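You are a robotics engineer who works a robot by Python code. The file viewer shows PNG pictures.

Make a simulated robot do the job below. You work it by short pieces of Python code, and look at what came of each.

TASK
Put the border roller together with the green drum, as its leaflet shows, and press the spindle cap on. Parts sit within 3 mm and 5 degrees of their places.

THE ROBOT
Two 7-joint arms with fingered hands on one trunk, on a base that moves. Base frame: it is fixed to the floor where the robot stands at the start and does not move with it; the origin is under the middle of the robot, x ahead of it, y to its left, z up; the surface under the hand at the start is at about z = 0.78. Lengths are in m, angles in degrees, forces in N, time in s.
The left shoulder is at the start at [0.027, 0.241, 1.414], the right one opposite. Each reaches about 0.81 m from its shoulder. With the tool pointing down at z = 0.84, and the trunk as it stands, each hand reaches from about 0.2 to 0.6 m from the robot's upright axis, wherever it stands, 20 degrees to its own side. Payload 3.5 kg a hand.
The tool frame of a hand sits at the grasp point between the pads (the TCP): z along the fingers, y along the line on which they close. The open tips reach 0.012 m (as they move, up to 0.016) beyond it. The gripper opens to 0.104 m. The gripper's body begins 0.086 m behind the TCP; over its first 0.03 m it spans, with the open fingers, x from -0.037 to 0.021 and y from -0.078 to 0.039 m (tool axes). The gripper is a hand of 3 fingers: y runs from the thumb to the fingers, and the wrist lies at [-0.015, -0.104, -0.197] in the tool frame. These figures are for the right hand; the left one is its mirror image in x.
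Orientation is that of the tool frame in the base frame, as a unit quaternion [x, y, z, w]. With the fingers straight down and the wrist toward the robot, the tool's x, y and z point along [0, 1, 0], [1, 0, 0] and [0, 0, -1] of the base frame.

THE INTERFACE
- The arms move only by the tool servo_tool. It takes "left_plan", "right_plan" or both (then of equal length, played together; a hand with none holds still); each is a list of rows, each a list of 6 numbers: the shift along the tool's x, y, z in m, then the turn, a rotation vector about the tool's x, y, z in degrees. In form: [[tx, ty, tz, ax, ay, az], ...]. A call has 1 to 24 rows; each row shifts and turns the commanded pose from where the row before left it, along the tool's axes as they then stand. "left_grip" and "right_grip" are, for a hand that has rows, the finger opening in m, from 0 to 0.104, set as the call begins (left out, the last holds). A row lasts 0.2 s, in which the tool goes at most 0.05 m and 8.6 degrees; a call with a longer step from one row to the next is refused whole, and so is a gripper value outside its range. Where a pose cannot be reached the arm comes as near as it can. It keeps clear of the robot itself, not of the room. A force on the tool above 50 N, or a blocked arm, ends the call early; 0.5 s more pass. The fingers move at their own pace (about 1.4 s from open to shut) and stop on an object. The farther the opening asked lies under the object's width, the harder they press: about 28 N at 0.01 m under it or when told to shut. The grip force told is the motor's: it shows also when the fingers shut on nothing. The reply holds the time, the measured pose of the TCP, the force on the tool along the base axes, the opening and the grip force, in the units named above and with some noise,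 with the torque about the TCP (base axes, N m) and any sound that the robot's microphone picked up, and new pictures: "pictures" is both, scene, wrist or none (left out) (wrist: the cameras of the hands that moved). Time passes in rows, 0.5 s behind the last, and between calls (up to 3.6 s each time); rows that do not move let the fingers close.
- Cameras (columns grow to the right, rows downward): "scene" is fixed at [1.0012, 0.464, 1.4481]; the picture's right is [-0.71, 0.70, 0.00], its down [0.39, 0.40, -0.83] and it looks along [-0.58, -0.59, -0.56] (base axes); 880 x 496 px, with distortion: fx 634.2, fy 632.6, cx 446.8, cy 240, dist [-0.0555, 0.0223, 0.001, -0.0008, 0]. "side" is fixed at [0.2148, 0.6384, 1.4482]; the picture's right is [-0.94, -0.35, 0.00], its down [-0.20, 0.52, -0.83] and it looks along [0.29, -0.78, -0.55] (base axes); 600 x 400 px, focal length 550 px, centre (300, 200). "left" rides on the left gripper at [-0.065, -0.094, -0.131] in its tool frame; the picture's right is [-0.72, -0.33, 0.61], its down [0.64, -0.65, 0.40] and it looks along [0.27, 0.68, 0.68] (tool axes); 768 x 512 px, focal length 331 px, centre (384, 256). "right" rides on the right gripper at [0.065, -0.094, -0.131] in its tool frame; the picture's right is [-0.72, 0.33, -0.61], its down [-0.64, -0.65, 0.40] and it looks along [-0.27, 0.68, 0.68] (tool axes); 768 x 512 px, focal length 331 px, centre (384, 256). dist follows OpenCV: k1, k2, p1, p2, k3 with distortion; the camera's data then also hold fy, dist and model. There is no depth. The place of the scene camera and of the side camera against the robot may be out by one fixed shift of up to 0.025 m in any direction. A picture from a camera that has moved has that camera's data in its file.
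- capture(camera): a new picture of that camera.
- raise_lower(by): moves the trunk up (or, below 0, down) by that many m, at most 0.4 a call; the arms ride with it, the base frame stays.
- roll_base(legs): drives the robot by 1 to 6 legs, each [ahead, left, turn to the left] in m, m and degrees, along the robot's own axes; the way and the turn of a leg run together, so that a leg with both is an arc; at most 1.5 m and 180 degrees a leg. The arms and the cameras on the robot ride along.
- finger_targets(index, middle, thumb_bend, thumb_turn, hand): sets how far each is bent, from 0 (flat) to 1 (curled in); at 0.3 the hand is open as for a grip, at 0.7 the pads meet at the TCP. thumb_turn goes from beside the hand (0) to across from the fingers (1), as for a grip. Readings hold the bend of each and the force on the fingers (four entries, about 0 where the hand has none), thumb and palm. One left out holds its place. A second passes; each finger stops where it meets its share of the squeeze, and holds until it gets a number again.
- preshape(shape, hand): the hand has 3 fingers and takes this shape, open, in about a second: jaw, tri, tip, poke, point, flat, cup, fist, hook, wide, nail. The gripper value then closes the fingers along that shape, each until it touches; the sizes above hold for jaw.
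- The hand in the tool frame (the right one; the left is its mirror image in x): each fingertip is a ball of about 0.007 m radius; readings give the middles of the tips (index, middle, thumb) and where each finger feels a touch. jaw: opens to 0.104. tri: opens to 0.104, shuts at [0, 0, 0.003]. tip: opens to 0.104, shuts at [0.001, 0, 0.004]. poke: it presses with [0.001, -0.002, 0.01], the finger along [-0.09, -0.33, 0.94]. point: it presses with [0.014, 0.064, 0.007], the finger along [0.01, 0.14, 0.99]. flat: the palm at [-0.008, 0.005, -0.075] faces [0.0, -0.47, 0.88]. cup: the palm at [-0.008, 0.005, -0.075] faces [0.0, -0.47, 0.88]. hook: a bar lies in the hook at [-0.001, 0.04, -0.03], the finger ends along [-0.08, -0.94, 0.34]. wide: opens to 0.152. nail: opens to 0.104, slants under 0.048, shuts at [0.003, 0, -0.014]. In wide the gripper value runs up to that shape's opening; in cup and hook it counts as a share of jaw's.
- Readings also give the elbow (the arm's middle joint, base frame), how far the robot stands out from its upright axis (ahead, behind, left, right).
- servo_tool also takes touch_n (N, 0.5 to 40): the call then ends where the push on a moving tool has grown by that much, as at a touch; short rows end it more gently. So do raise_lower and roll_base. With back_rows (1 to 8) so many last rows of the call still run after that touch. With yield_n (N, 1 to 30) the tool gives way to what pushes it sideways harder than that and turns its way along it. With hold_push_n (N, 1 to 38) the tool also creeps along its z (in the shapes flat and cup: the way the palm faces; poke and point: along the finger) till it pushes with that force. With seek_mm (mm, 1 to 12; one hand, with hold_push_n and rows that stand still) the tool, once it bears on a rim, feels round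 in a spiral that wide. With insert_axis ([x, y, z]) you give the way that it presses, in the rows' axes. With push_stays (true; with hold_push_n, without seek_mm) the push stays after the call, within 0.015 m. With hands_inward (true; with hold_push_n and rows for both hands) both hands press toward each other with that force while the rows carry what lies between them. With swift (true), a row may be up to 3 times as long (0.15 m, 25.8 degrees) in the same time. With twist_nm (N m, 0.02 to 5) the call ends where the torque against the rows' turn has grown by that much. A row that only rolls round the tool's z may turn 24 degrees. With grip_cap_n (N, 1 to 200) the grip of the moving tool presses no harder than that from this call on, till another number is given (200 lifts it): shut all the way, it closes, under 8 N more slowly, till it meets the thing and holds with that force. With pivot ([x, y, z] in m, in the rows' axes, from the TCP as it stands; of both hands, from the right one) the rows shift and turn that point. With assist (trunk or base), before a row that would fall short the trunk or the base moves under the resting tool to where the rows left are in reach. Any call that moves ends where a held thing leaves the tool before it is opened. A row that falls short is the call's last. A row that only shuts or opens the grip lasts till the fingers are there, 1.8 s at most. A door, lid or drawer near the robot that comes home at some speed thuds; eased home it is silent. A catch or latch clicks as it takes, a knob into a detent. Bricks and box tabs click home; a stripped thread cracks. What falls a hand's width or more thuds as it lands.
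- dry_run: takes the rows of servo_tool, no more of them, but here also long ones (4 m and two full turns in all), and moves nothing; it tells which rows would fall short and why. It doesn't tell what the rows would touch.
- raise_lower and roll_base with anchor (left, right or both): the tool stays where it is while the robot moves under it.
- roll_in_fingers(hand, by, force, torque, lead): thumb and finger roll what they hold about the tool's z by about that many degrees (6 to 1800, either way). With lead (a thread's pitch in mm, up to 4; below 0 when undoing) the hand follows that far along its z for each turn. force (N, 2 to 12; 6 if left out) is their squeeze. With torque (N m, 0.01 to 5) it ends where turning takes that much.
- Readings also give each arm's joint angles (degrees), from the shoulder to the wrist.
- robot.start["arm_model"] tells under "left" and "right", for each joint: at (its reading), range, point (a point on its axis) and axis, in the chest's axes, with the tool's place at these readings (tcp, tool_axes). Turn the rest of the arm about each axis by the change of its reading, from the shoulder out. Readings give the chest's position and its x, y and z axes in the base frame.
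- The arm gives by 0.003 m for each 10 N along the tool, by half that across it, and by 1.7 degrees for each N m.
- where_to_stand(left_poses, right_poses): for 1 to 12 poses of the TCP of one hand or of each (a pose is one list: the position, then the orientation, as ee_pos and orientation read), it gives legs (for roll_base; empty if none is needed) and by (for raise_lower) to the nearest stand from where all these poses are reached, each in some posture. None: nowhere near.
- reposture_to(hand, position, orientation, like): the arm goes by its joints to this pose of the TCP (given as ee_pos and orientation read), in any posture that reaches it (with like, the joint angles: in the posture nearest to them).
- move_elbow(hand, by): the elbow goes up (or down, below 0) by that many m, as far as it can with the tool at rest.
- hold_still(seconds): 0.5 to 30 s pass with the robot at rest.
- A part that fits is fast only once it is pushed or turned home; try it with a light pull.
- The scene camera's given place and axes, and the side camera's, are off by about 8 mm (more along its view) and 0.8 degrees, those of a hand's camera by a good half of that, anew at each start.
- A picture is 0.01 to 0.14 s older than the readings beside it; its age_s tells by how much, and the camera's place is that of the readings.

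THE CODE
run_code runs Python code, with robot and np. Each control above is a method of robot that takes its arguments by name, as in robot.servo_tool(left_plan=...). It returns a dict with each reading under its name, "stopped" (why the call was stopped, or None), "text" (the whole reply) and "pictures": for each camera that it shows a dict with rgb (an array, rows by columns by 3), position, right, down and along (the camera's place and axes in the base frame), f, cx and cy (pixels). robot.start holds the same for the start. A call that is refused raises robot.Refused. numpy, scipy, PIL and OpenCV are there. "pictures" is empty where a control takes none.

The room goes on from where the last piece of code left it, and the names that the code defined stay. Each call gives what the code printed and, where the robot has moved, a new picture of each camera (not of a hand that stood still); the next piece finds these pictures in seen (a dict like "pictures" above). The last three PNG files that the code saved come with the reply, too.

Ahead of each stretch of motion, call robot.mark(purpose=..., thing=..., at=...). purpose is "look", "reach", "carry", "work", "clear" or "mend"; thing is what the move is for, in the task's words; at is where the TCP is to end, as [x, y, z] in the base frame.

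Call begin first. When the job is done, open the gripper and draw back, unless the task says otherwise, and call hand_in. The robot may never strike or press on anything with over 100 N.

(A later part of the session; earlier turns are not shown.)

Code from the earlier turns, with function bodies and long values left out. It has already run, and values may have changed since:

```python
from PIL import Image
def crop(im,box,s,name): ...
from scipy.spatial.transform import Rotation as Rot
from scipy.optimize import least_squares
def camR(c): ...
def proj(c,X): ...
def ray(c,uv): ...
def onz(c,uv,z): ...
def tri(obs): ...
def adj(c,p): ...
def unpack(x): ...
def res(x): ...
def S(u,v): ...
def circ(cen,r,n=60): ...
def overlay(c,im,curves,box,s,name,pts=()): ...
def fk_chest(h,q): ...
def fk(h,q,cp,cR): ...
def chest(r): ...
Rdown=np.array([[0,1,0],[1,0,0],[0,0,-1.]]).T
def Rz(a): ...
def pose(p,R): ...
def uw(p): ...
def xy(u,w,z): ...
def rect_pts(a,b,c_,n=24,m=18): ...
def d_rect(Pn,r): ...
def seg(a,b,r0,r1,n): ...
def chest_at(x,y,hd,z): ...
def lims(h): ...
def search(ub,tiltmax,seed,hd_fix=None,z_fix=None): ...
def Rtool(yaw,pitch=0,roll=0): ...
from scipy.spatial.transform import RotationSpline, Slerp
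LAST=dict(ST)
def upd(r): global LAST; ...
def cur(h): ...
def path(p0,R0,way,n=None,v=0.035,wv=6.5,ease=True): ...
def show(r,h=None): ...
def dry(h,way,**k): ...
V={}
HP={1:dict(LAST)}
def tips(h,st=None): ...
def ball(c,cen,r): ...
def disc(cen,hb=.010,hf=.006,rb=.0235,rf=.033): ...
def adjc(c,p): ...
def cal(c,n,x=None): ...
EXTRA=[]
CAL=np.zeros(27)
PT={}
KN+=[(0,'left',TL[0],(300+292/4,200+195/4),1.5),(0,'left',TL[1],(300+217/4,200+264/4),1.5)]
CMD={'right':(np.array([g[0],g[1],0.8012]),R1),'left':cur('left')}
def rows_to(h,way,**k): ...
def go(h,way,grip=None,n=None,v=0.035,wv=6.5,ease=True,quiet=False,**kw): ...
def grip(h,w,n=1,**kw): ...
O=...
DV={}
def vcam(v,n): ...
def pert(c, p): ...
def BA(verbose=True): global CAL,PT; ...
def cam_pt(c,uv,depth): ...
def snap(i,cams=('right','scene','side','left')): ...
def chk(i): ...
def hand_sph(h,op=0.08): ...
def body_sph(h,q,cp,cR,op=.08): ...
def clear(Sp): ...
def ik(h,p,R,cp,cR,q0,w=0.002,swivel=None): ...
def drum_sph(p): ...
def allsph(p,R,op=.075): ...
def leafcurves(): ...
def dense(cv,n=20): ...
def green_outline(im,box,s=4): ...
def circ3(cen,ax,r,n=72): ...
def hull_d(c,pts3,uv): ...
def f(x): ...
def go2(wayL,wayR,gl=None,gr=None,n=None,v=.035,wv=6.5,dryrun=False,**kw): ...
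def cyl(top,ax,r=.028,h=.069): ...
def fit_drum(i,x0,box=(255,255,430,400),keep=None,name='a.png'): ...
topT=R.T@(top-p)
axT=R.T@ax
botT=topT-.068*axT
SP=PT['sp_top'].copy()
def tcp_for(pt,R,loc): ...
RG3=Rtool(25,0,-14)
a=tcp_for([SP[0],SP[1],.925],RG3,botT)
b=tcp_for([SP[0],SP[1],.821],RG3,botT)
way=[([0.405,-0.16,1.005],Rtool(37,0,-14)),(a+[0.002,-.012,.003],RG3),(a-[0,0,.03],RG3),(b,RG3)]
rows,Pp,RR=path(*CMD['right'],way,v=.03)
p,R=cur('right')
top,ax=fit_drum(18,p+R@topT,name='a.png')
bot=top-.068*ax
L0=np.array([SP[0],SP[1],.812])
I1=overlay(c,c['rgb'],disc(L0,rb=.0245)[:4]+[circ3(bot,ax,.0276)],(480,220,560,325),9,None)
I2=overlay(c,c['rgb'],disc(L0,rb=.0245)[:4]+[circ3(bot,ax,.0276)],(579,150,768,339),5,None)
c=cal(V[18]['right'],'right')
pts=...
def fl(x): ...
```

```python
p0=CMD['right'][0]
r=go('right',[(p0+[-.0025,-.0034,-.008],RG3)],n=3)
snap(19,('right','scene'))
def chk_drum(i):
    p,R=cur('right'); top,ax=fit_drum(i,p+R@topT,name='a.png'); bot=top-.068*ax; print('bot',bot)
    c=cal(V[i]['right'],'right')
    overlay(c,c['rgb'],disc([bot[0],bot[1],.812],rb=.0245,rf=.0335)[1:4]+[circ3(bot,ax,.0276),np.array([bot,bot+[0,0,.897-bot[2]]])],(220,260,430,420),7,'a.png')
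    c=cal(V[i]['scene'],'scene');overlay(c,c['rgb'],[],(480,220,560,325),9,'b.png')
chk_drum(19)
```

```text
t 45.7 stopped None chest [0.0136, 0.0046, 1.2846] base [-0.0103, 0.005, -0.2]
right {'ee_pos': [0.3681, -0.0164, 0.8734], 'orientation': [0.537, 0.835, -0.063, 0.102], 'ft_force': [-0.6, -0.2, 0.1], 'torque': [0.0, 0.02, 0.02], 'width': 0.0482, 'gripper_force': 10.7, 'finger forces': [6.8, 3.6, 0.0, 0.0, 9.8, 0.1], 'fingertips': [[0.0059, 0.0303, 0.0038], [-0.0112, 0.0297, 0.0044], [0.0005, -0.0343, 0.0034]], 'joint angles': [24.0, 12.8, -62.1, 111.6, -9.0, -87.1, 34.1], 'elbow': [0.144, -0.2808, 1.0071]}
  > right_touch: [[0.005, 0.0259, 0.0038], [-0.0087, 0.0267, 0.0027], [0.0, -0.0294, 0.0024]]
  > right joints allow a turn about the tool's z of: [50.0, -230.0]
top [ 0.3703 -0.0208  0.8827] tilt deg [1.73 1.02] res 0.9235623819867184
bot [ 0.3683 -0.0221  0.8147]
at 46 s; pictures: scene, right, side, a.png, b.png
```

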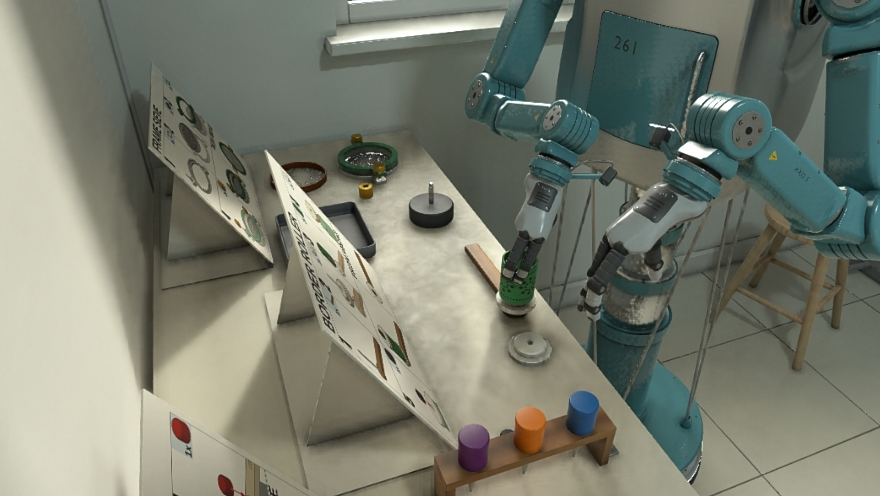

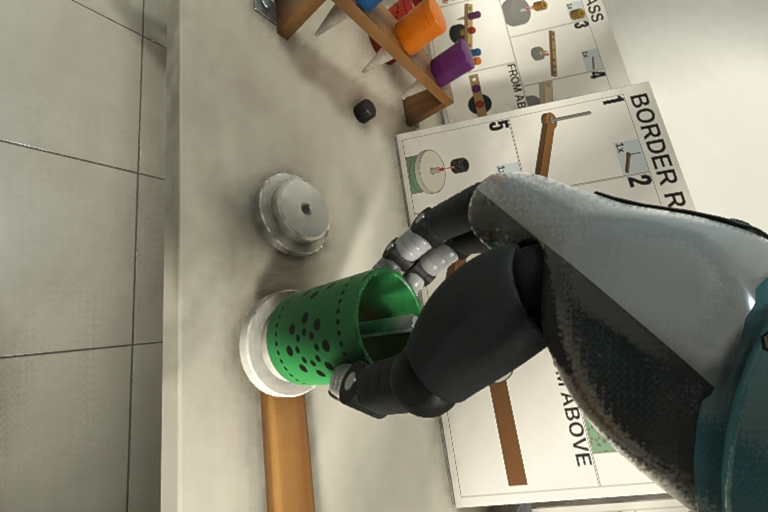

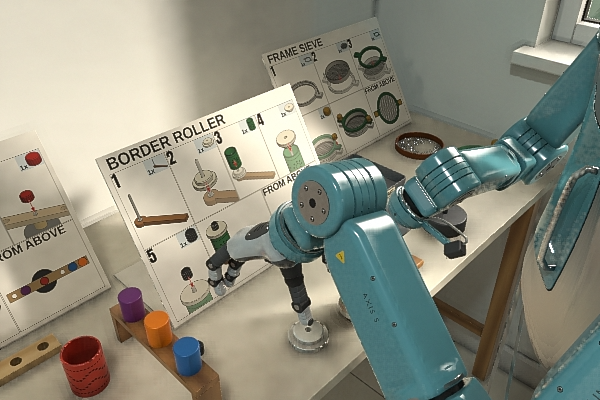

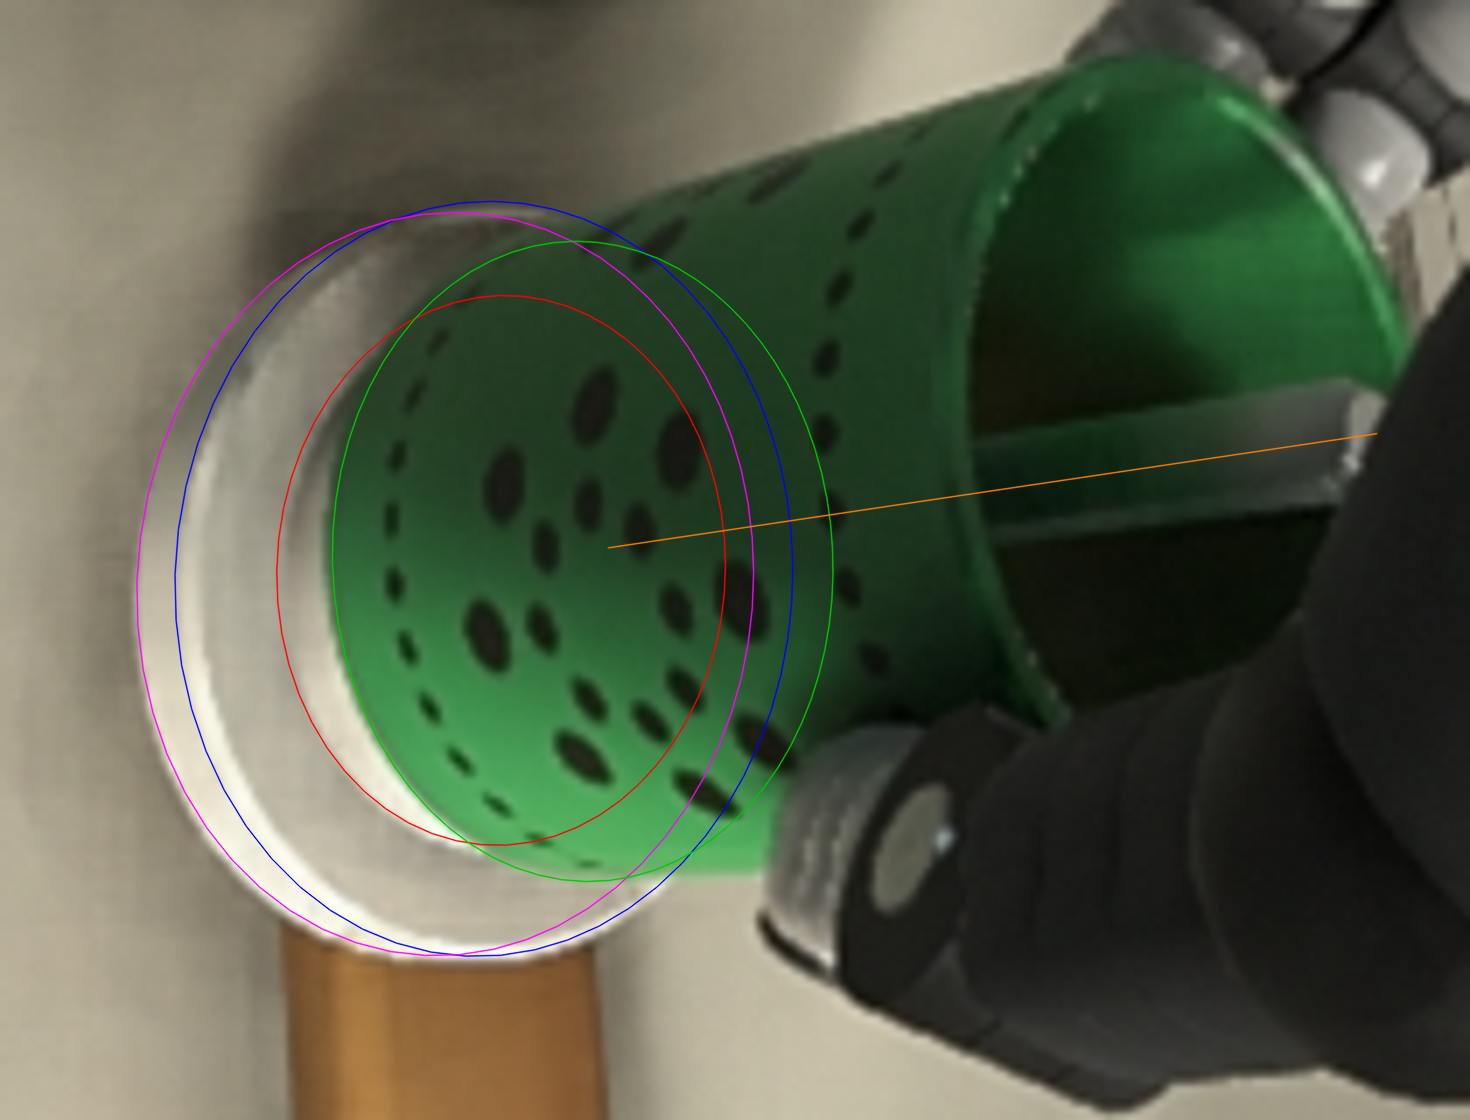

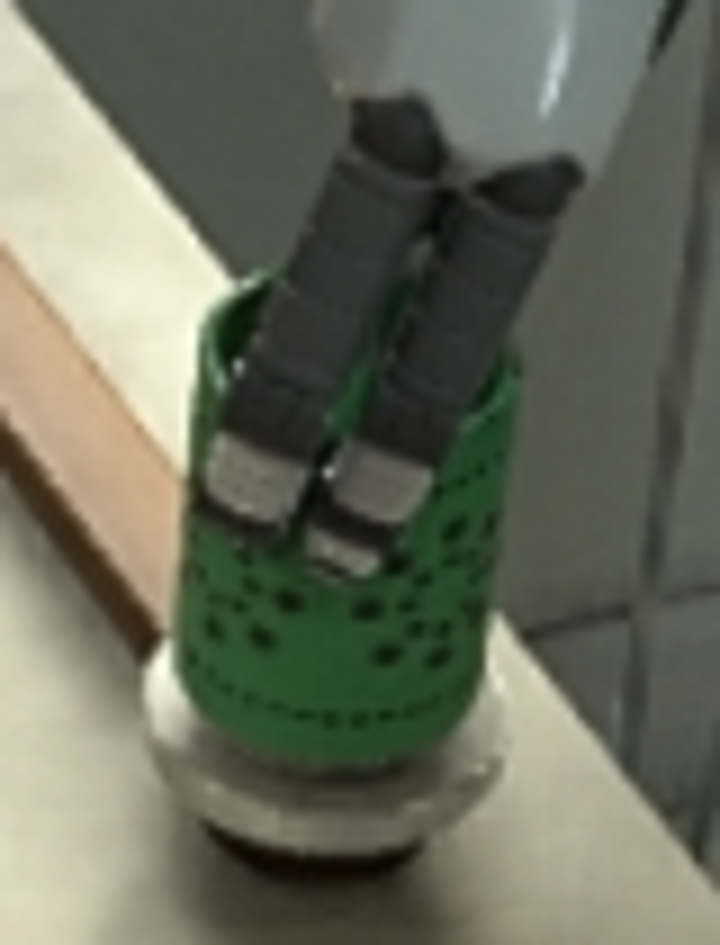

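```python
p0=CMD['right'][0]
r=go('right',[(p0+[0,0,-.0175],RG3)],n=7,ease=False,touch_n=2.5)
snap(20,('right','scene')); chk_drum(20)
```

```text
t 47.4 stopped stopped in row 6 (right hand): the force on the tool changed by as much as was asked; the commanded pose now lies on the row's line, as far along as the tool got chest [0.0135, 0.0046, 1.2846] base [-0.0103, 0.005, -0.2]
right {'ee_pos': [0.3667, -0.014, 0.8646], 'orientation': [0.537, 0.835, -0.063, 0.101], 'ft_force': [-0.4, -0.3, 0.8], 'torque': [0.01, -0.02, 0.01], 'width': 0.0482, 'gripper_force': 10.0, 'finger forces': [6.7, 3.8, 0.0, 0.0, 10.0, 0.0], 'fingertips': [[0.0059, 0.0303, 0.0038], [-0.0112, 0.0297, 0.0044], [-0.0009, -0.0345, 0.0029]], 'joint angles': [23.4, 12.6, -62.5, 109.9, -9.7, -85.4, 34.7], 'elbow': [0.1436, -0.2788, 1.0013]}
  > right_touch: [[0.0049, 0.0265, 0.0041], [-0.0089, 0.0252, 0.004], [-0.0009, -0.0289, 0.0026]]
  > right joints allow a turn about the tool's z of: [40.0, -220.0]
  > stopped in row 6 (right hand): the force on the tool changed by as much as was asked; the commanded pose now lies on the row's line, as far along as the tool got
top [ 0.3696 -0.0183  0.8744] tilt deg [1.51 2.05] res 0.989668438691642
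bot [ 0.3678 -0.0207  0.8064]
at 47 s; pictures: scene, right, side, a.png, b.png
```

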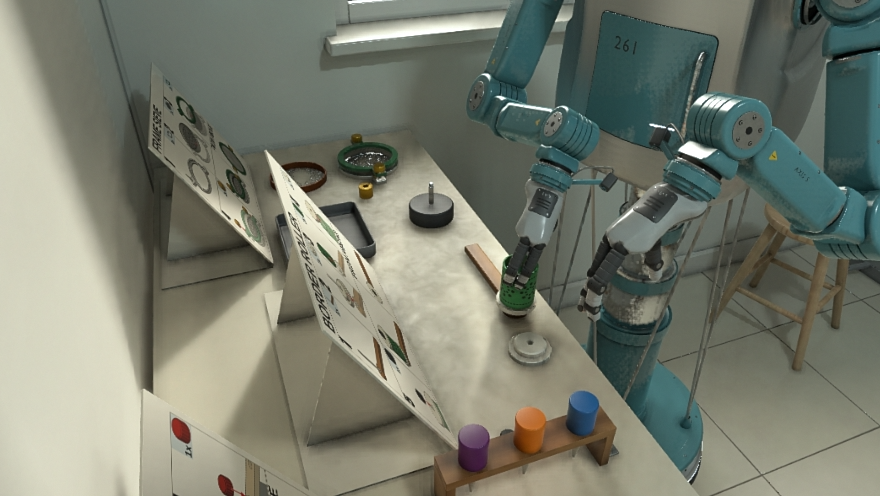

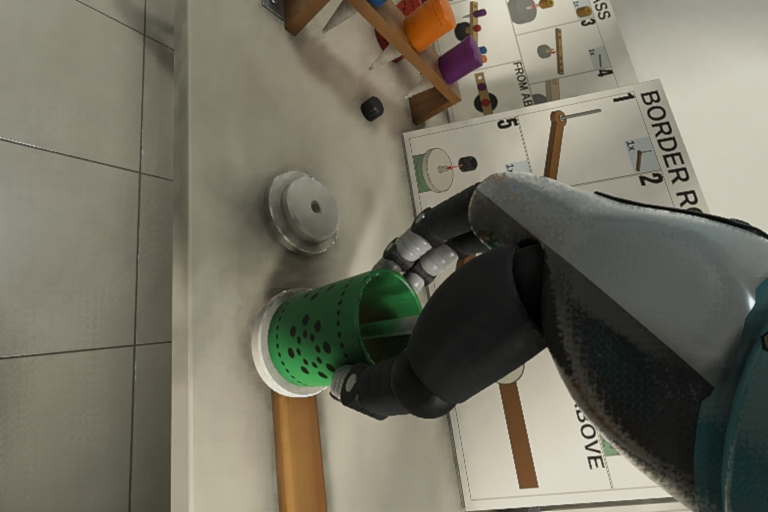

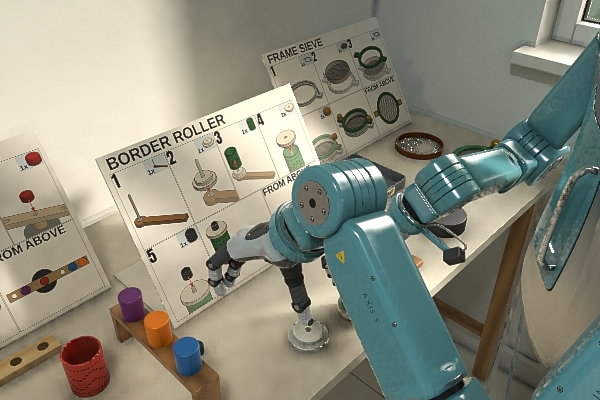

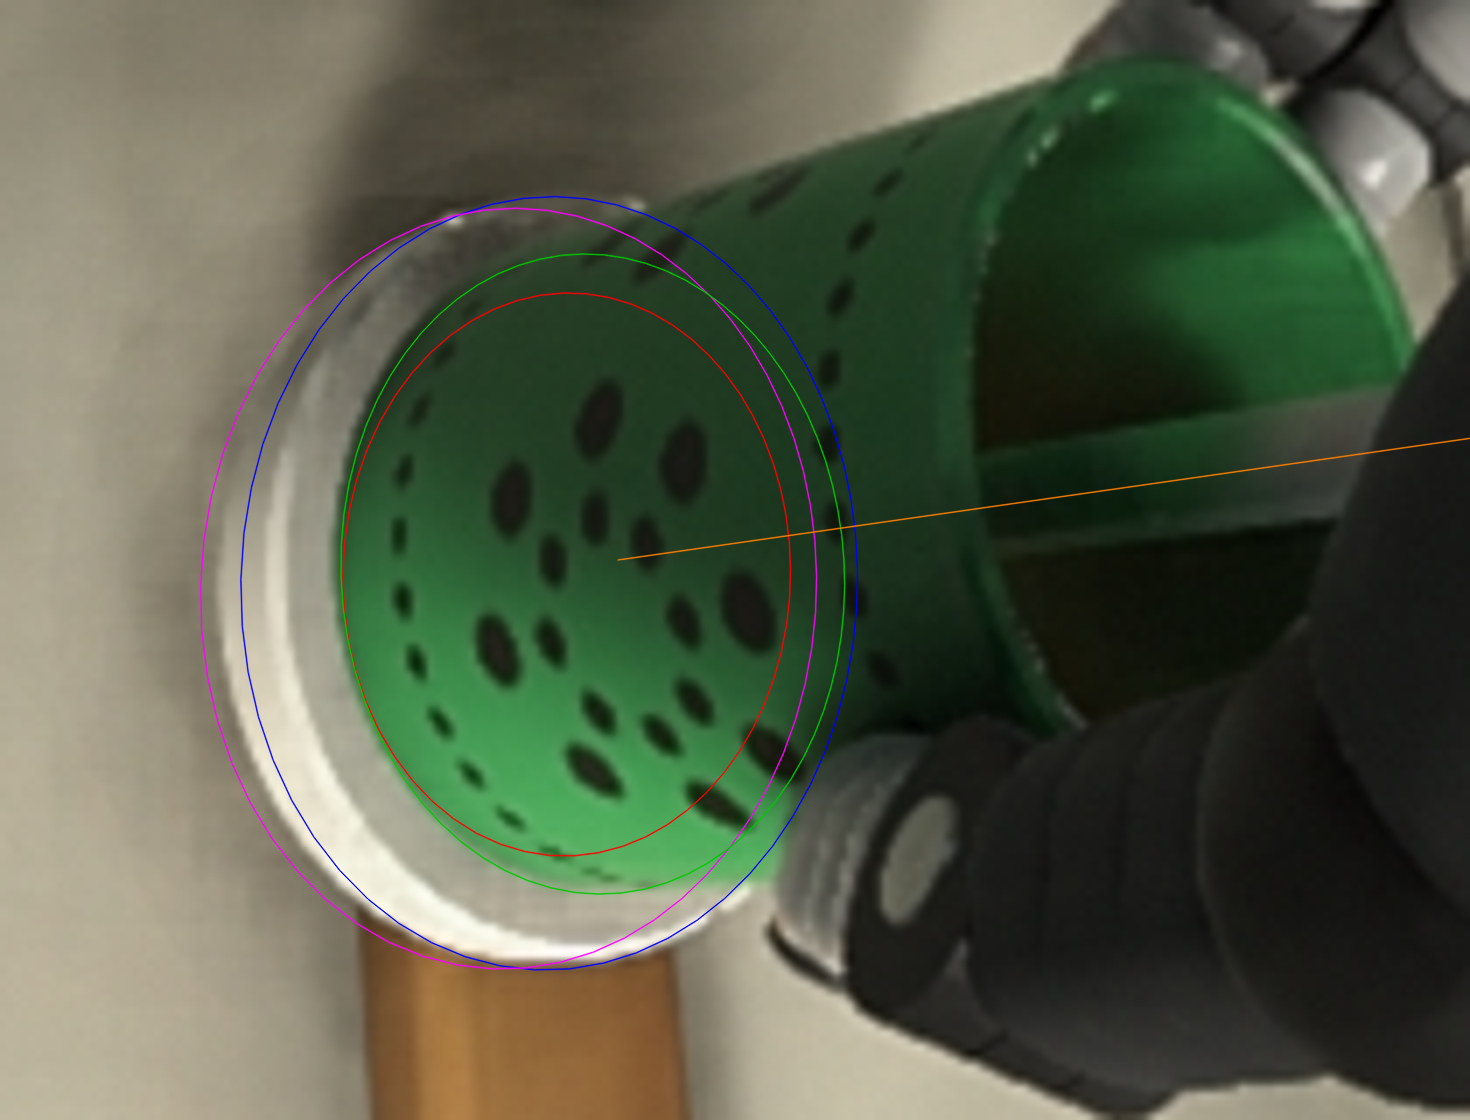

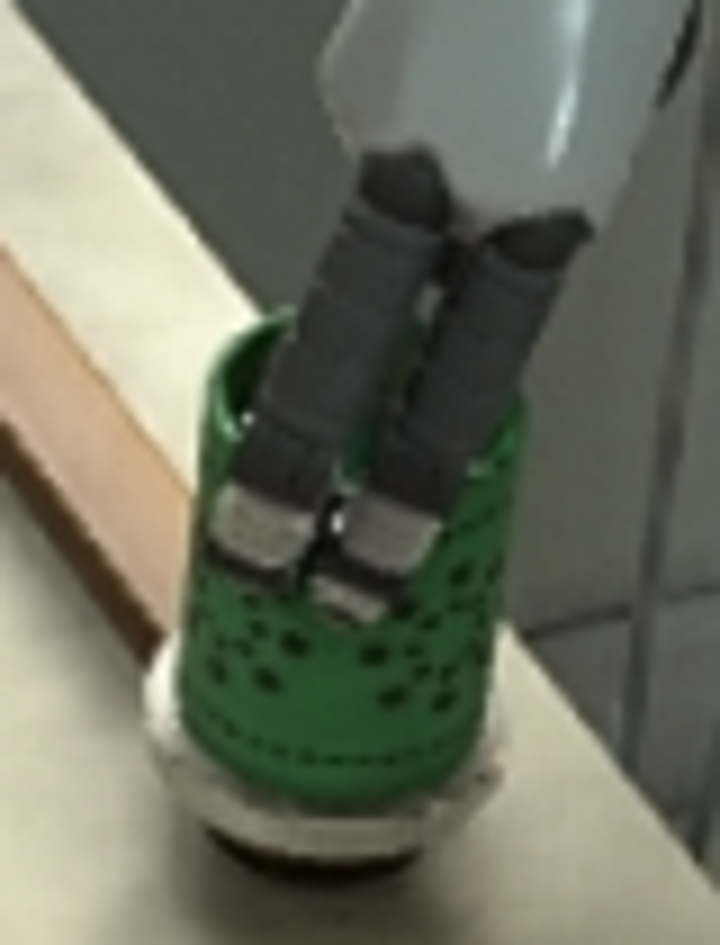

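```python
robot.mark(purpose='clear',thing='green drum',at=[0.40,-0.12,0.98])
r=grip('right',0.09)
snap(21,('right','scene'))
c=cal(V[21]['right'],'right'); overlay(c,c['rgb'],[],(220,260,430,420),7,'a.png')
c=cal(V[21]['scene'],'scene');overlay(c,c['rgb'],[circ([SP[0],SP[1],z],rr) for z,rr in((.802,.028),(.87,.028),(.802,.0335),(.796,.0335))],(480,220,560,325),9,'b.png');
```

```text
t 48.8 stopped None chest [0.0136, 0.0047, 1.2846] base [-0.0103, 0.005, -0.2]
right {'ee_pos': [0.3668, -0.0141, 0.8642], 'orientation': [0.537, 0.835, -0.064, 0.102], 'ft_force': [-0.3, 0.3, -0.1], 'torque': [0.0, 0.01, -0.01], 'width': 0.0902, 'gripper_force': 0.0, 'finger forces': [0.0, 0.0, 0.0, 0.0, 0.0, 0.1], 'fingertips': [[0.0067, 0.0522, 0.0038], [-0.0114, 0.0519, 0.0041], [0.0002, -0.0526, 0.0029]], 'joint angles': [23.3, 12.6, -62.5, 109.9, -9.8, -85.4, 34.7], 'elbow': [0.1436, -0.2788, 1.0013]}
  > right joints allow a turn about the tool's z of: [40.0, -220.0]
at 49 s; pictures: scene, right, side, a.png, b.png
```

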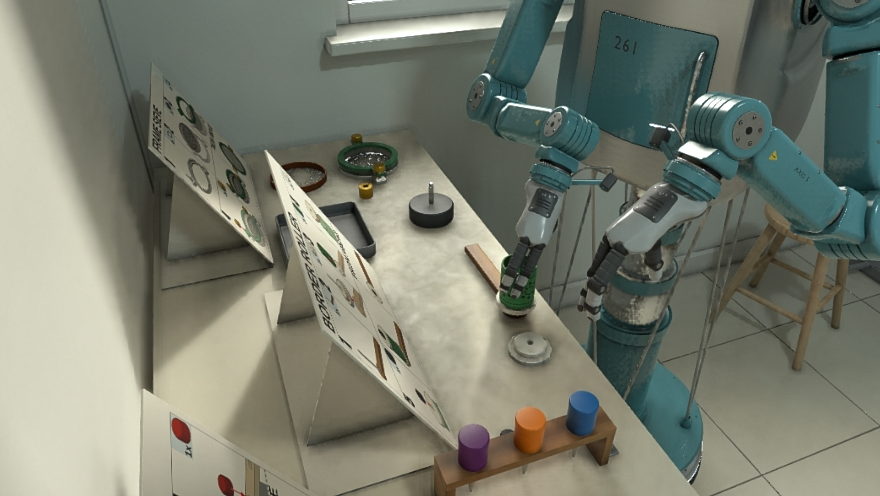

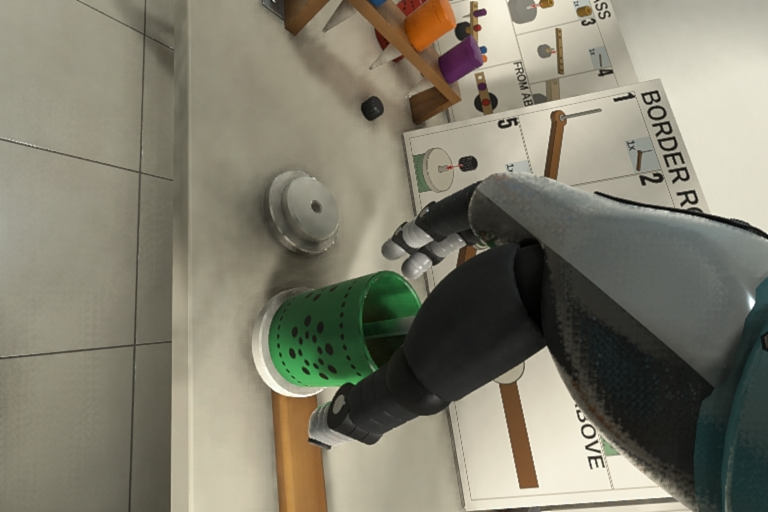

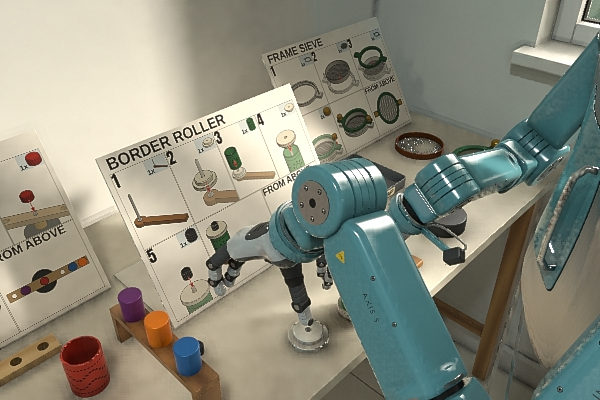

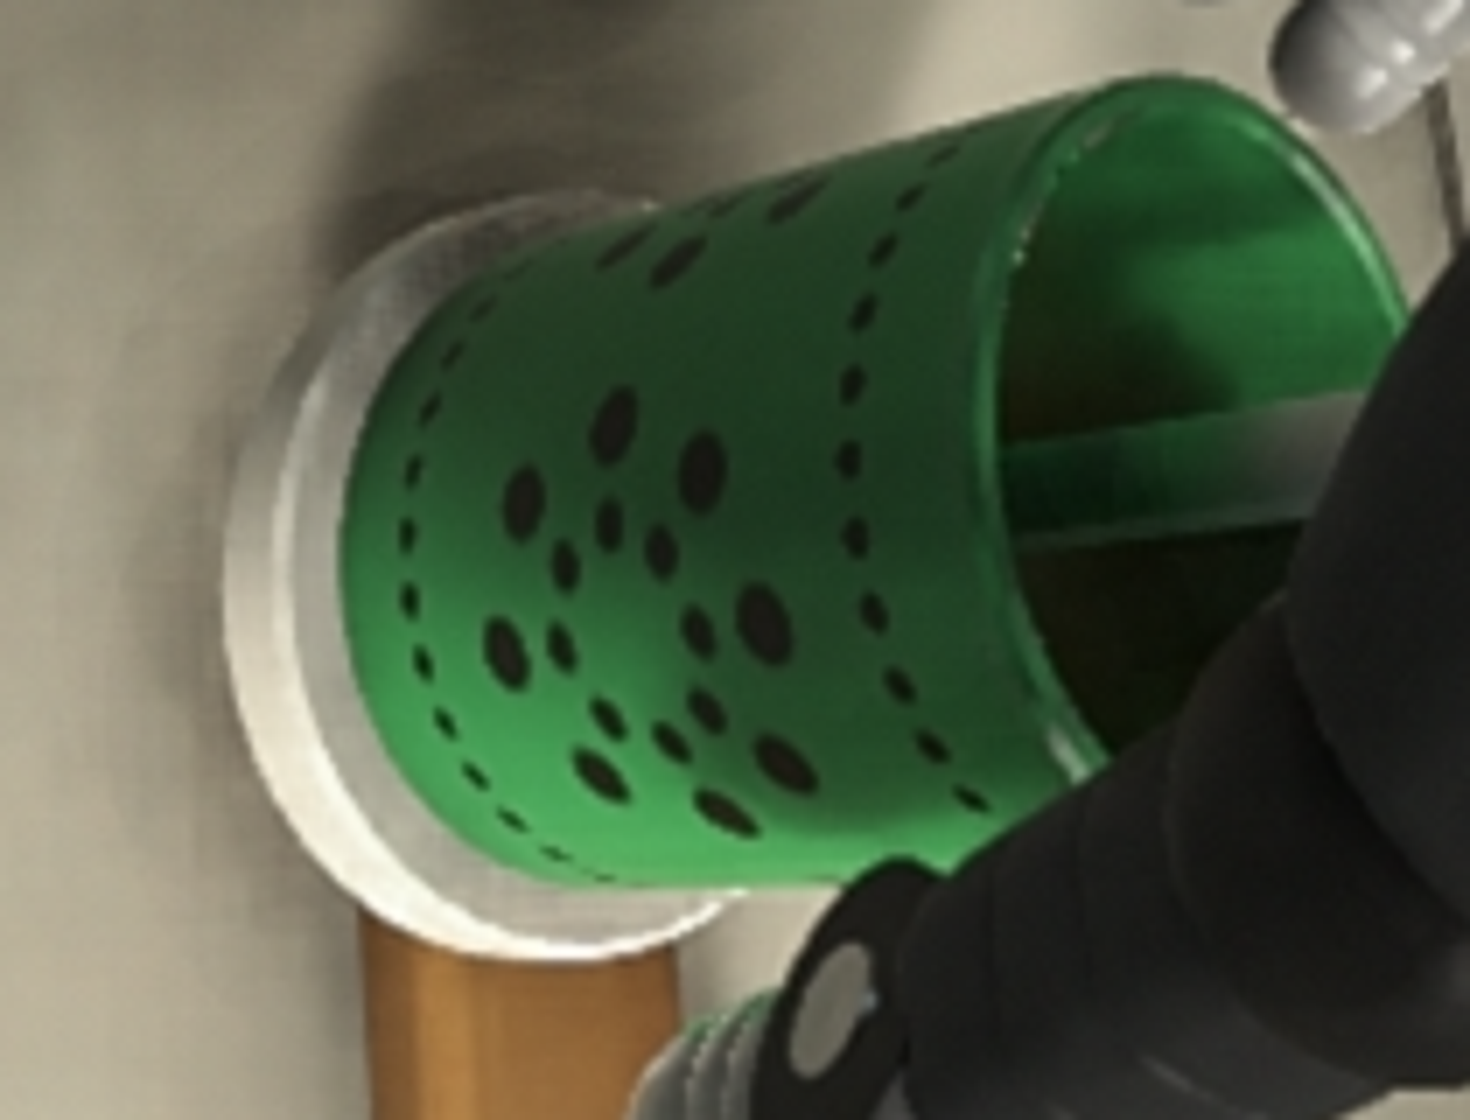

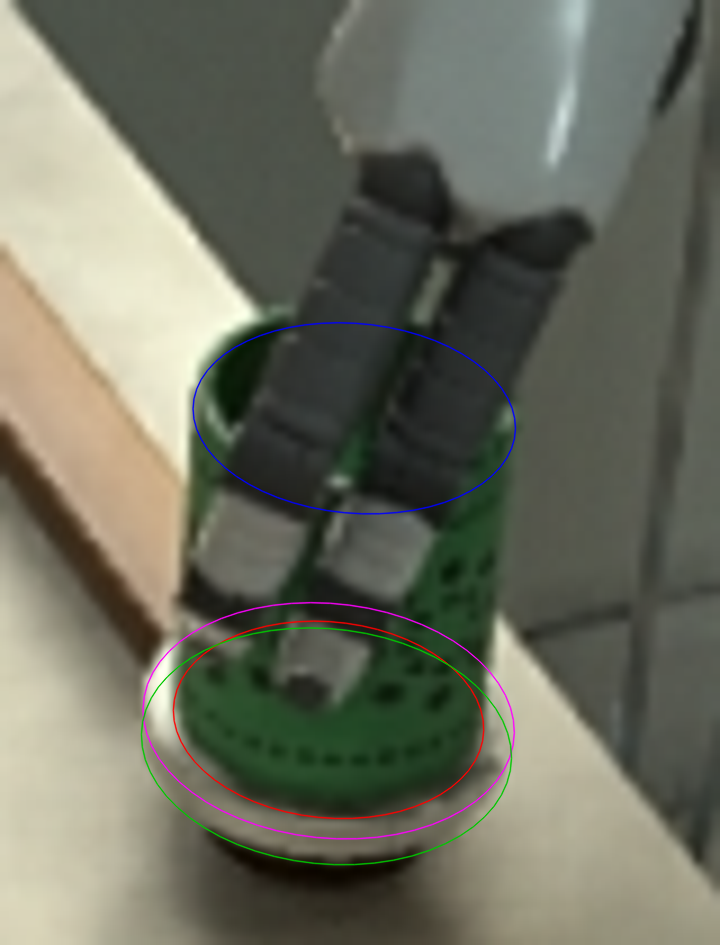

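```python
def Rx(a): return Rot.from_euler('x',a,degrees=True).as_matrix()
def Ry(a): return Rot.from_euler('y',a,degrees=True).as_matrix()
cp,cR=chest(LAST)
qL0,_=ik('left',PT['discA']+[0,0,.002],Rtool(-20),cp,cR,np.array(LAST['left_joint angles'])); qR0,_=ik('right',SP,Rtool(15),cp,cR,np.array(LAST['right_joint angles']))
print(qL0.round(),qR0.round())
Hp=np.array([0.43,0.04,1.03])
for a in(-60,-30,0,30,45,60,90):
    RL=Ry(a)@Rx(-90)@Rdown; RR_=Ry(a)@Rx(90)@Rdown
    ql,el=ik('left',Hp,RL,cp,cR,qL0); qr,er=ik('right',Hp,RR_,cp,cR,qR0)
    ang=lambda A,B: np.degrees(Rot.from_matrix(A.T@B).magnitude()).round()
    print(a,'L',ql.round(),round(el,2),ang(RL,Rtool(-20)),fk('left',ql,cp,cR)[2][3].round(2),'R',qr.round(),round(er,2),ang(RR_,Rtool(15)),fk('right',qr,cp,cR)[2][3].round(2))
```

```text
[ 15.  11. -39.  95.   2. -62.  23.] [ 20.  14. -53. 118.  -2. -87.  41.]
-60 L [ 18. -16.  24.  73. 101. -91. -64.] 0.0 97.0 [0.13 0.17 1.  ] R [ 31.  19. -56.  70.   3.  55.  71.] 0.0 98.0 [ 0.18 -0.31  1.03]
-30 L [  7. -15.  15.  92.  93. -72. -30.] 0.0 90.0 [0.08 0.17 0.99] R [ 27.  26. -56.  89.  14.  27.  85.] 0.0 91.0 [ 0.15 -0.35  1.03]
0 L [  1.  -4.   2. 106.  78. -57.  15.] 0.0 92.0 [0.05 0.23 0.98] R [  2.  -8.  -8. 103.  71. -48.  17.] 0.0 91.0 [ 0.05 -0.19  0.98]
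30 L [  5.  -1.  -1. 114.  57. -69.  60.] 0.0 100.0 [0.07 0.24 0.98] R [  6.  -6. -11. 111.  47. -62.  64.] 0.0 98.0 [ 0.07 -0.2   0.98]
45 L [  9.  -4.   2. 114.  51. -83.  75.] 0.0 107.0 [0.09 0.22 0.99] R [  9. -10.  -8. 111.  42. -77.  78.] 0.0 104.0 [ 0.09 -0.18  0.99]
60 L [ 14.  -8.   5. 112.  47. -97.  86.] 0.0 114.0 [0.11 0.2  0.99] R [ 14. -15.  -4. 110.  38. -91.  89.] 0.0 112.0 [ 0.11 -0.16  1.  ]
90 L [  24.   -8.    6.  103.   49. -115.  112.] 0.0 132.0 [0.17 0.2  1.01] R [  25.  -23.    6.  100.   33. -114.  107.] 0.0 129.0 [ 0.16 -0.12  1.03]
at 49 s; pictures: none, as the robot has not moved
```

```python
snap(22,('left',))
def tiles(i,n,keys,s=8,w=22,name=None):
    c=cal(V[i][n],n); out=[]
    for k in keys:
        q=proj(c,PT[k])[0]; x0,y0=int(q[0])-w,int(q[1])-w
        I=overlay(c,c['rgb'],[],(x0,y0,x0+2*w,y0+2*w),s,None,pts=[PT[k]]); print(i,k,(x0,y0),'pred',((q-[x0,y0])*s).round()); out.append(I)
    return np.hstack(out)
ks=['discA','cap','lf_bl','cap5']
Image.fromarray(np.vstack([tiles(i,'left',ks) for i in(13,14,22)])).save('a.png')
c=cal(V[22]['left'],'left');overlay(c,c['rgb'],[ball(c,t,rr) for t,rr in zip(tips('left'),(.007,.007,.008))],(310,210,500,500),4,'b.png');
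```

```text
13 discA (665, 336) pred [181. 176.]
13 cap (533, 249) pred [179. 179.]
13 lf_bl (538, 212) pred [179. 178.]
13 cap5 (577, 166) pred [179. 180.]
14 discA (668, 304) pred [177. 179.]
14 cap (505, 209) pred [183. 179.]
14 lf_bl (513, 166) pred [179. 182.]
14 cap5 (556, 100) pred [182. 182.]
22 discA (631, 256) pred [176. 178.]
22 cap (438, 239) pred [179. 183.]
22 lf_bl (426, 201) pred [177. 182.]
22 cap5 (436, 129) pred [181. 180.]
at 49 s; pictures: a.png, b.png
```

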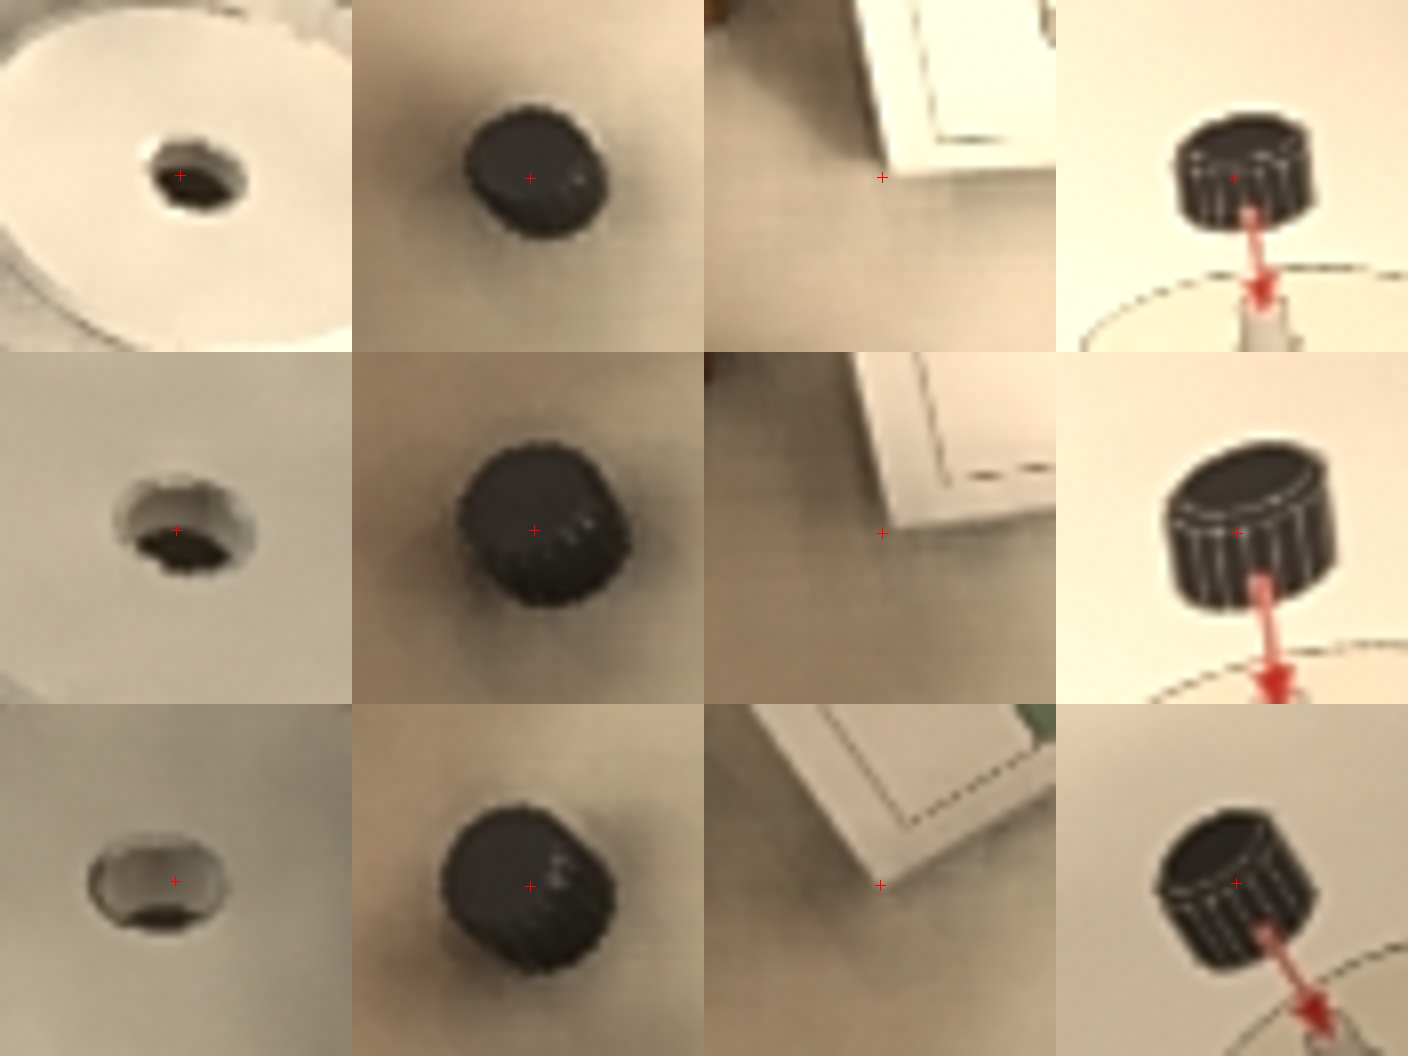

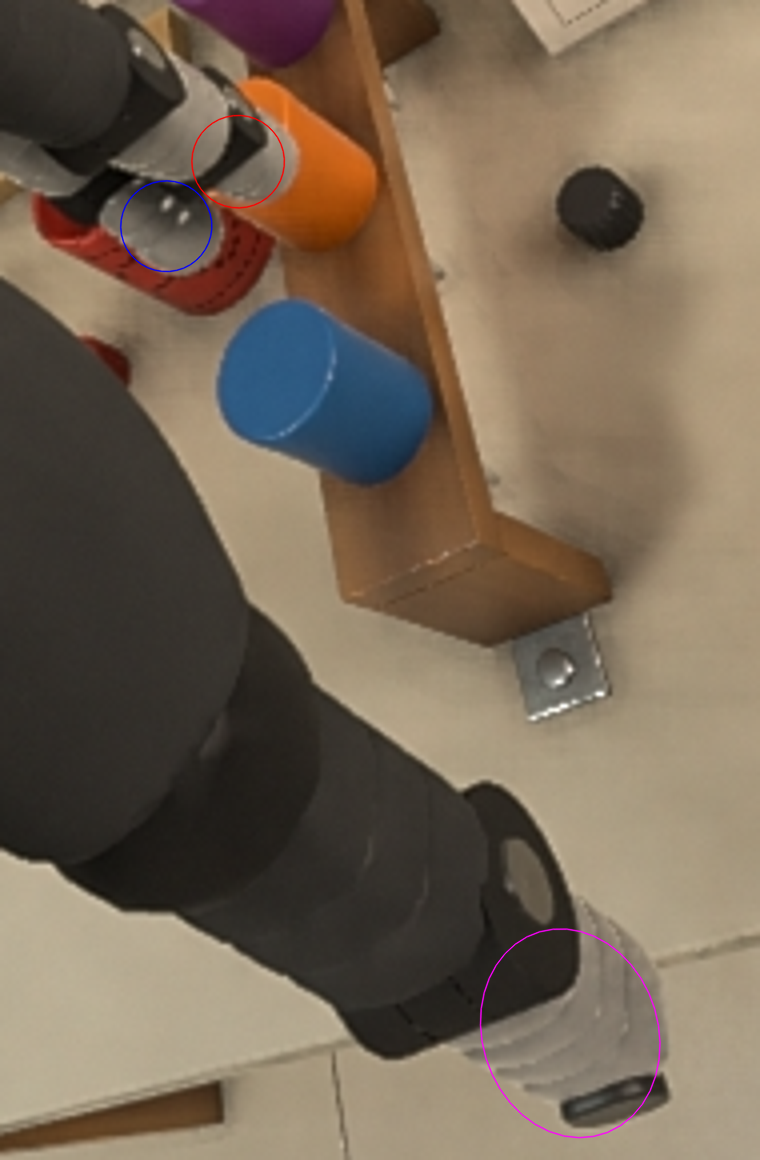

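```python
org={13:[(665,336),(533,249),(538,212),(577,166)],14:[(668,304),(505,209),(513,166),(556,100)],22:[(631,256),(438,239),(426,201),(436,129)]}
pk={13:[(196,174),(537,173),(892,177),(1245,173)],14:[(185,524),(545,525),(894,530),(1252,526)],22:[(158,881),(529,889),(884,890),(1238,889)]}
for j,i in enumerate((13,14,22)):
    for m,k in enumerate(ks):
        O.append((i,'left',k,(org[i][m][0]+(pk[i][m][0]-352*m)/8,org[i][m][1]+(pk[i][m][1]-352*j)/8),.6))
TL=tips('left',HP[22]); KN+=[(22,'left',TL[0],(373,250),1.),(22,'left',TL[1],(353.75,267.3),1.)]
O+=[(18,'right','discA',(298,216.5),.8),(18,'right','cap',(358.7,117.5),.6),(18,'right','lf_bl',(390.5,141),.8)]
import inspect
_old=BA
def BA(verbose=True):
    global CAL,PT
    keys=sorted({o[2] for o in O}); vs=sorted({(o[0],o[1]) for o in O if o[1] in('left','right')})
    X0=[PT[k] if k in PT else tri([(cal(V[o[0]][o[1]],o[1]),np.array(o[3])) for o in O if o[2]==k])[0] for k in keys]
    nk=len(keys)*3
    def res(x):
        X=dict(zip(keys,x[27:27+nk].reshape(-1,3))); D=dict(zip(vs,x[27+nk:].reshape(-1,6))); cache={}; r=[]
        def C(v,n):
            if (v,n) not in cache:
                c=cal(V[v][n],n,x); cache[v,n]=pert(c,D[v,n]) if (v,n) in D else c
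            return cache[v,n]
        for v,n,k,uv,sg in O: r+=list((proj(C(v,n),X[k])[0]-uv)/sg)
        for v,n,p,uv,sg in KN: r+=list((proj(cal(V[v][n],n,x) if n in('left','right') else C(v,n),p)[0]-uv)/sg)
        for i in range(4):
            s=1 if i<2 else .55
            r+=list(x[6*i:6*i+3]/(np.array([.005,.005,.008])*s))+list(x[6*i+3:6*i+6]/(np.radians(.55)*s))
        r+=list(x[24:27]/.012)
        for k,d in D.items(): r+=list(d[:3]/(np.array([.0015,.0015,.0007]) if k[0]>=13 else .0006))+list(d[3:]/np.radians(.18))
        for f in EXTRA: r+=list(f(X))
        return np.array(r)
    s=least_squares(res,np.r_[CAL,np.ravel(X0),np.ravel([DV.get(k,np.zeros(6)) for k in vs])],x_scale=0.01,max_nfev=5); CAL=s.x[:27]; PT.update(dict(zip(keys,s.x[27:27+nk].reshape(-1,3)))); DV.update(dict(zip(vs,s.x[27+nk:].reshape(-1,6))))
    if verbose:
        print('cost',s.cost); print(CAL[:24].reshape(4,6),CAL[24:])
        rr=s.fun[:2*(len(O)+len(KN))].reshape(-1,2)
        for o,e in zip(O+KN,rr):
            if np.abs(e).max()>1.5: print('  resid',o[:3],e.round(1))
BA()
for k in('discA','cap','sp_top','sp_base'): print(k,PT[k])
for k in DV:
    if k[0]>12: print(k,(DV[k][:3]*1000).round(1),np.degrees(DV[k][3:]).round(2))
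RLh=Ry(-25)@Rx(-90)@Rdown; RRh=Ry(40)@Rx(90)@Rdown
Hp=np.array([0.43,0.04,1.04]); RLp=Rtool(-20)
A=PT['discA']
CMD['right']=cur('right'); CMD['left']=cur('left'); p0,R0=CMD['right']
Rmid=Slerp([0,1],Rot.from_matrix([R0,RRh]))([.35]).as_matrix()[0]
wayR=[(p0+[0,0,.035],R0),(p0+[0.003,-0.008,.075],R0),([0.395,-0.07,1.0],Rmid),(Hp+[0,-.13,0],RRh)]
wayL=[([0.436,0.18,0.975],Rtool(-11)),([A[0]+.002,A[1]+.025,0.90],Rtool(-18)),([A[0],A[1],0.845],RLp)]
go2(wayL,wayR,dryrun=True)
a=path(*CMD['left'],wayL,n=18);b=path(*CMD['right'],wayR,n=18)
def wsph(h,p,R,op): H=hand_sph(h,op); return np.c_[p+H[:,:3]@R.T,H[:,3]]
def dmin(S1,S2): return (np.linalg.norm(S1[:,None,:3]-S2[None,:,:3],axis=2)-S1[:,None,3]-S2[None,:,3]).min()
asm=np.vstack([seg([SP[0],SP[1],.81],[SP[0],SP[1],.86],.031,.031,5),seg([SP[0],SP[1],.87],[SP[0],SP[1],.895],.005,.005,3)])
print(len(a[0]),len(b[0])); print([(round(dmin(wsph('left',p,R,.08),wsph('right',q,Q_,.09)),3),round(dmin(wsph('left',p,R,.08),asm),3),round(dmin(wsph('right',q,Q_,.09),asm),3)) for p,R,q,Q_ in zip(a[1],a[2],b[1],b[2])])
```

```text
cost 29.53902351853388
[[-0.0001 -0.0012 -0.0058 -0.0075  0.006   0.0005]
 [ 0.0001  0.0001  0.0021 -0.001   0.0006  0.0029]
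 [-0.0021 -0.0034  0.0081 -0.0003 -0.0021 -0.0018]
 [ 0.001   0.0002 -0.0015 -0.0057  0.0072  0.003 ]] [0.0063 0.0011 0.01  ]
  resid (0, 'left', 'lf_tl') [1.  1.8]
  resid (0, 'scene', array([ 0.4532, -0.2386,  1.0968])) [0.7 1.9]
  resid (0, 'left', array([0.4611, 0.0902, 1.1576])) [ 1.5 -0.7]
  resid (22, 'left', array([0.4935, 0.1781, 0.9805])) [-1.6  0.5]
discA [0.4261 0.0586 0.7994]
cap [0.578 0.148 0.79 ]
sp_top [ 0.3662 -0.019   0.8968]
sp_base [ 0.3662 -0.019   0.7955]
(13, 'left') [ 0.3  0.5 -0.2] [ 0.06  0.02 -0.02]
(14, 'left') [-0.2  0.4  0. ] [0.03 0.02 0.08]
(18, 'right') [ 0.1 -0.5  0.1] [-0.   -0.05 -0.03]
(22, 'left') [-1.3 -0.4  0.3] [-0.04 -0.03 -0.  ]
22 every row is in reach
left fingertips at the last pose, as now bent (base frame): [[0.479, 0.033, 0.841], [0.486, 0.048, 0.84], [0.371, 0.078, 0.842]]
right fingertips at the last pose, as now bent (base frame): [[0.475, -0.087, 1.011], [0.464, -0.087, 0.997], [0.39, -0.088, 1.073]]
18 18
[(np.float64(0.129), np.float64(0.214), np.float64(0.009)), (np.float64(0.116), np.float64(0.207), np.float64(0.015)), (np.float64(0.101), np.float64(0.196), np.float64(0.045)), (np.float64(0.086), np.float64(0.184), np.float64(0.062)), (np.float64(0.083), np.float64(0.173), np.float64(0.076)), (np.float64(0.092), np.float64(0.161), np.float64(0.088)), (np.float64(0.107), np.float64(0.149), np.float64(0.099)), (np.float64(0.125), np.float64(0.137), np.float64(0.108)), (np.float64(0.138), np.float64(0.126), np.float64(0.115)), (np.float64(0.13), np.float64(0.114), np.float64(0.123)), (np.float64(0.121), np.float64(0.104), np.float64(0.131)), (np.float64(0.115), np.float64(0.094), np.float64(0.137)), (np.float64(0.112), np.float64(0.085), np.float64(0.14)), (np.float64(0.112), np.float64(0.077), np.float64(0.142)), (np.float64(0.114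), np.float64(0.07), np.float64(0.144)), (np.float64(0.119), np.float64(0.064), np.float64(0.145)), (np.float64(0.125), np.float64(0.06), np.float64(0.144)), (np.float64(0.124), np.float64(0.056), np.float64(0.143)), (np.float64(0.123), np.float64(0.055), np.float64(0.143))]
at 49 s; pictures: scene, side
```

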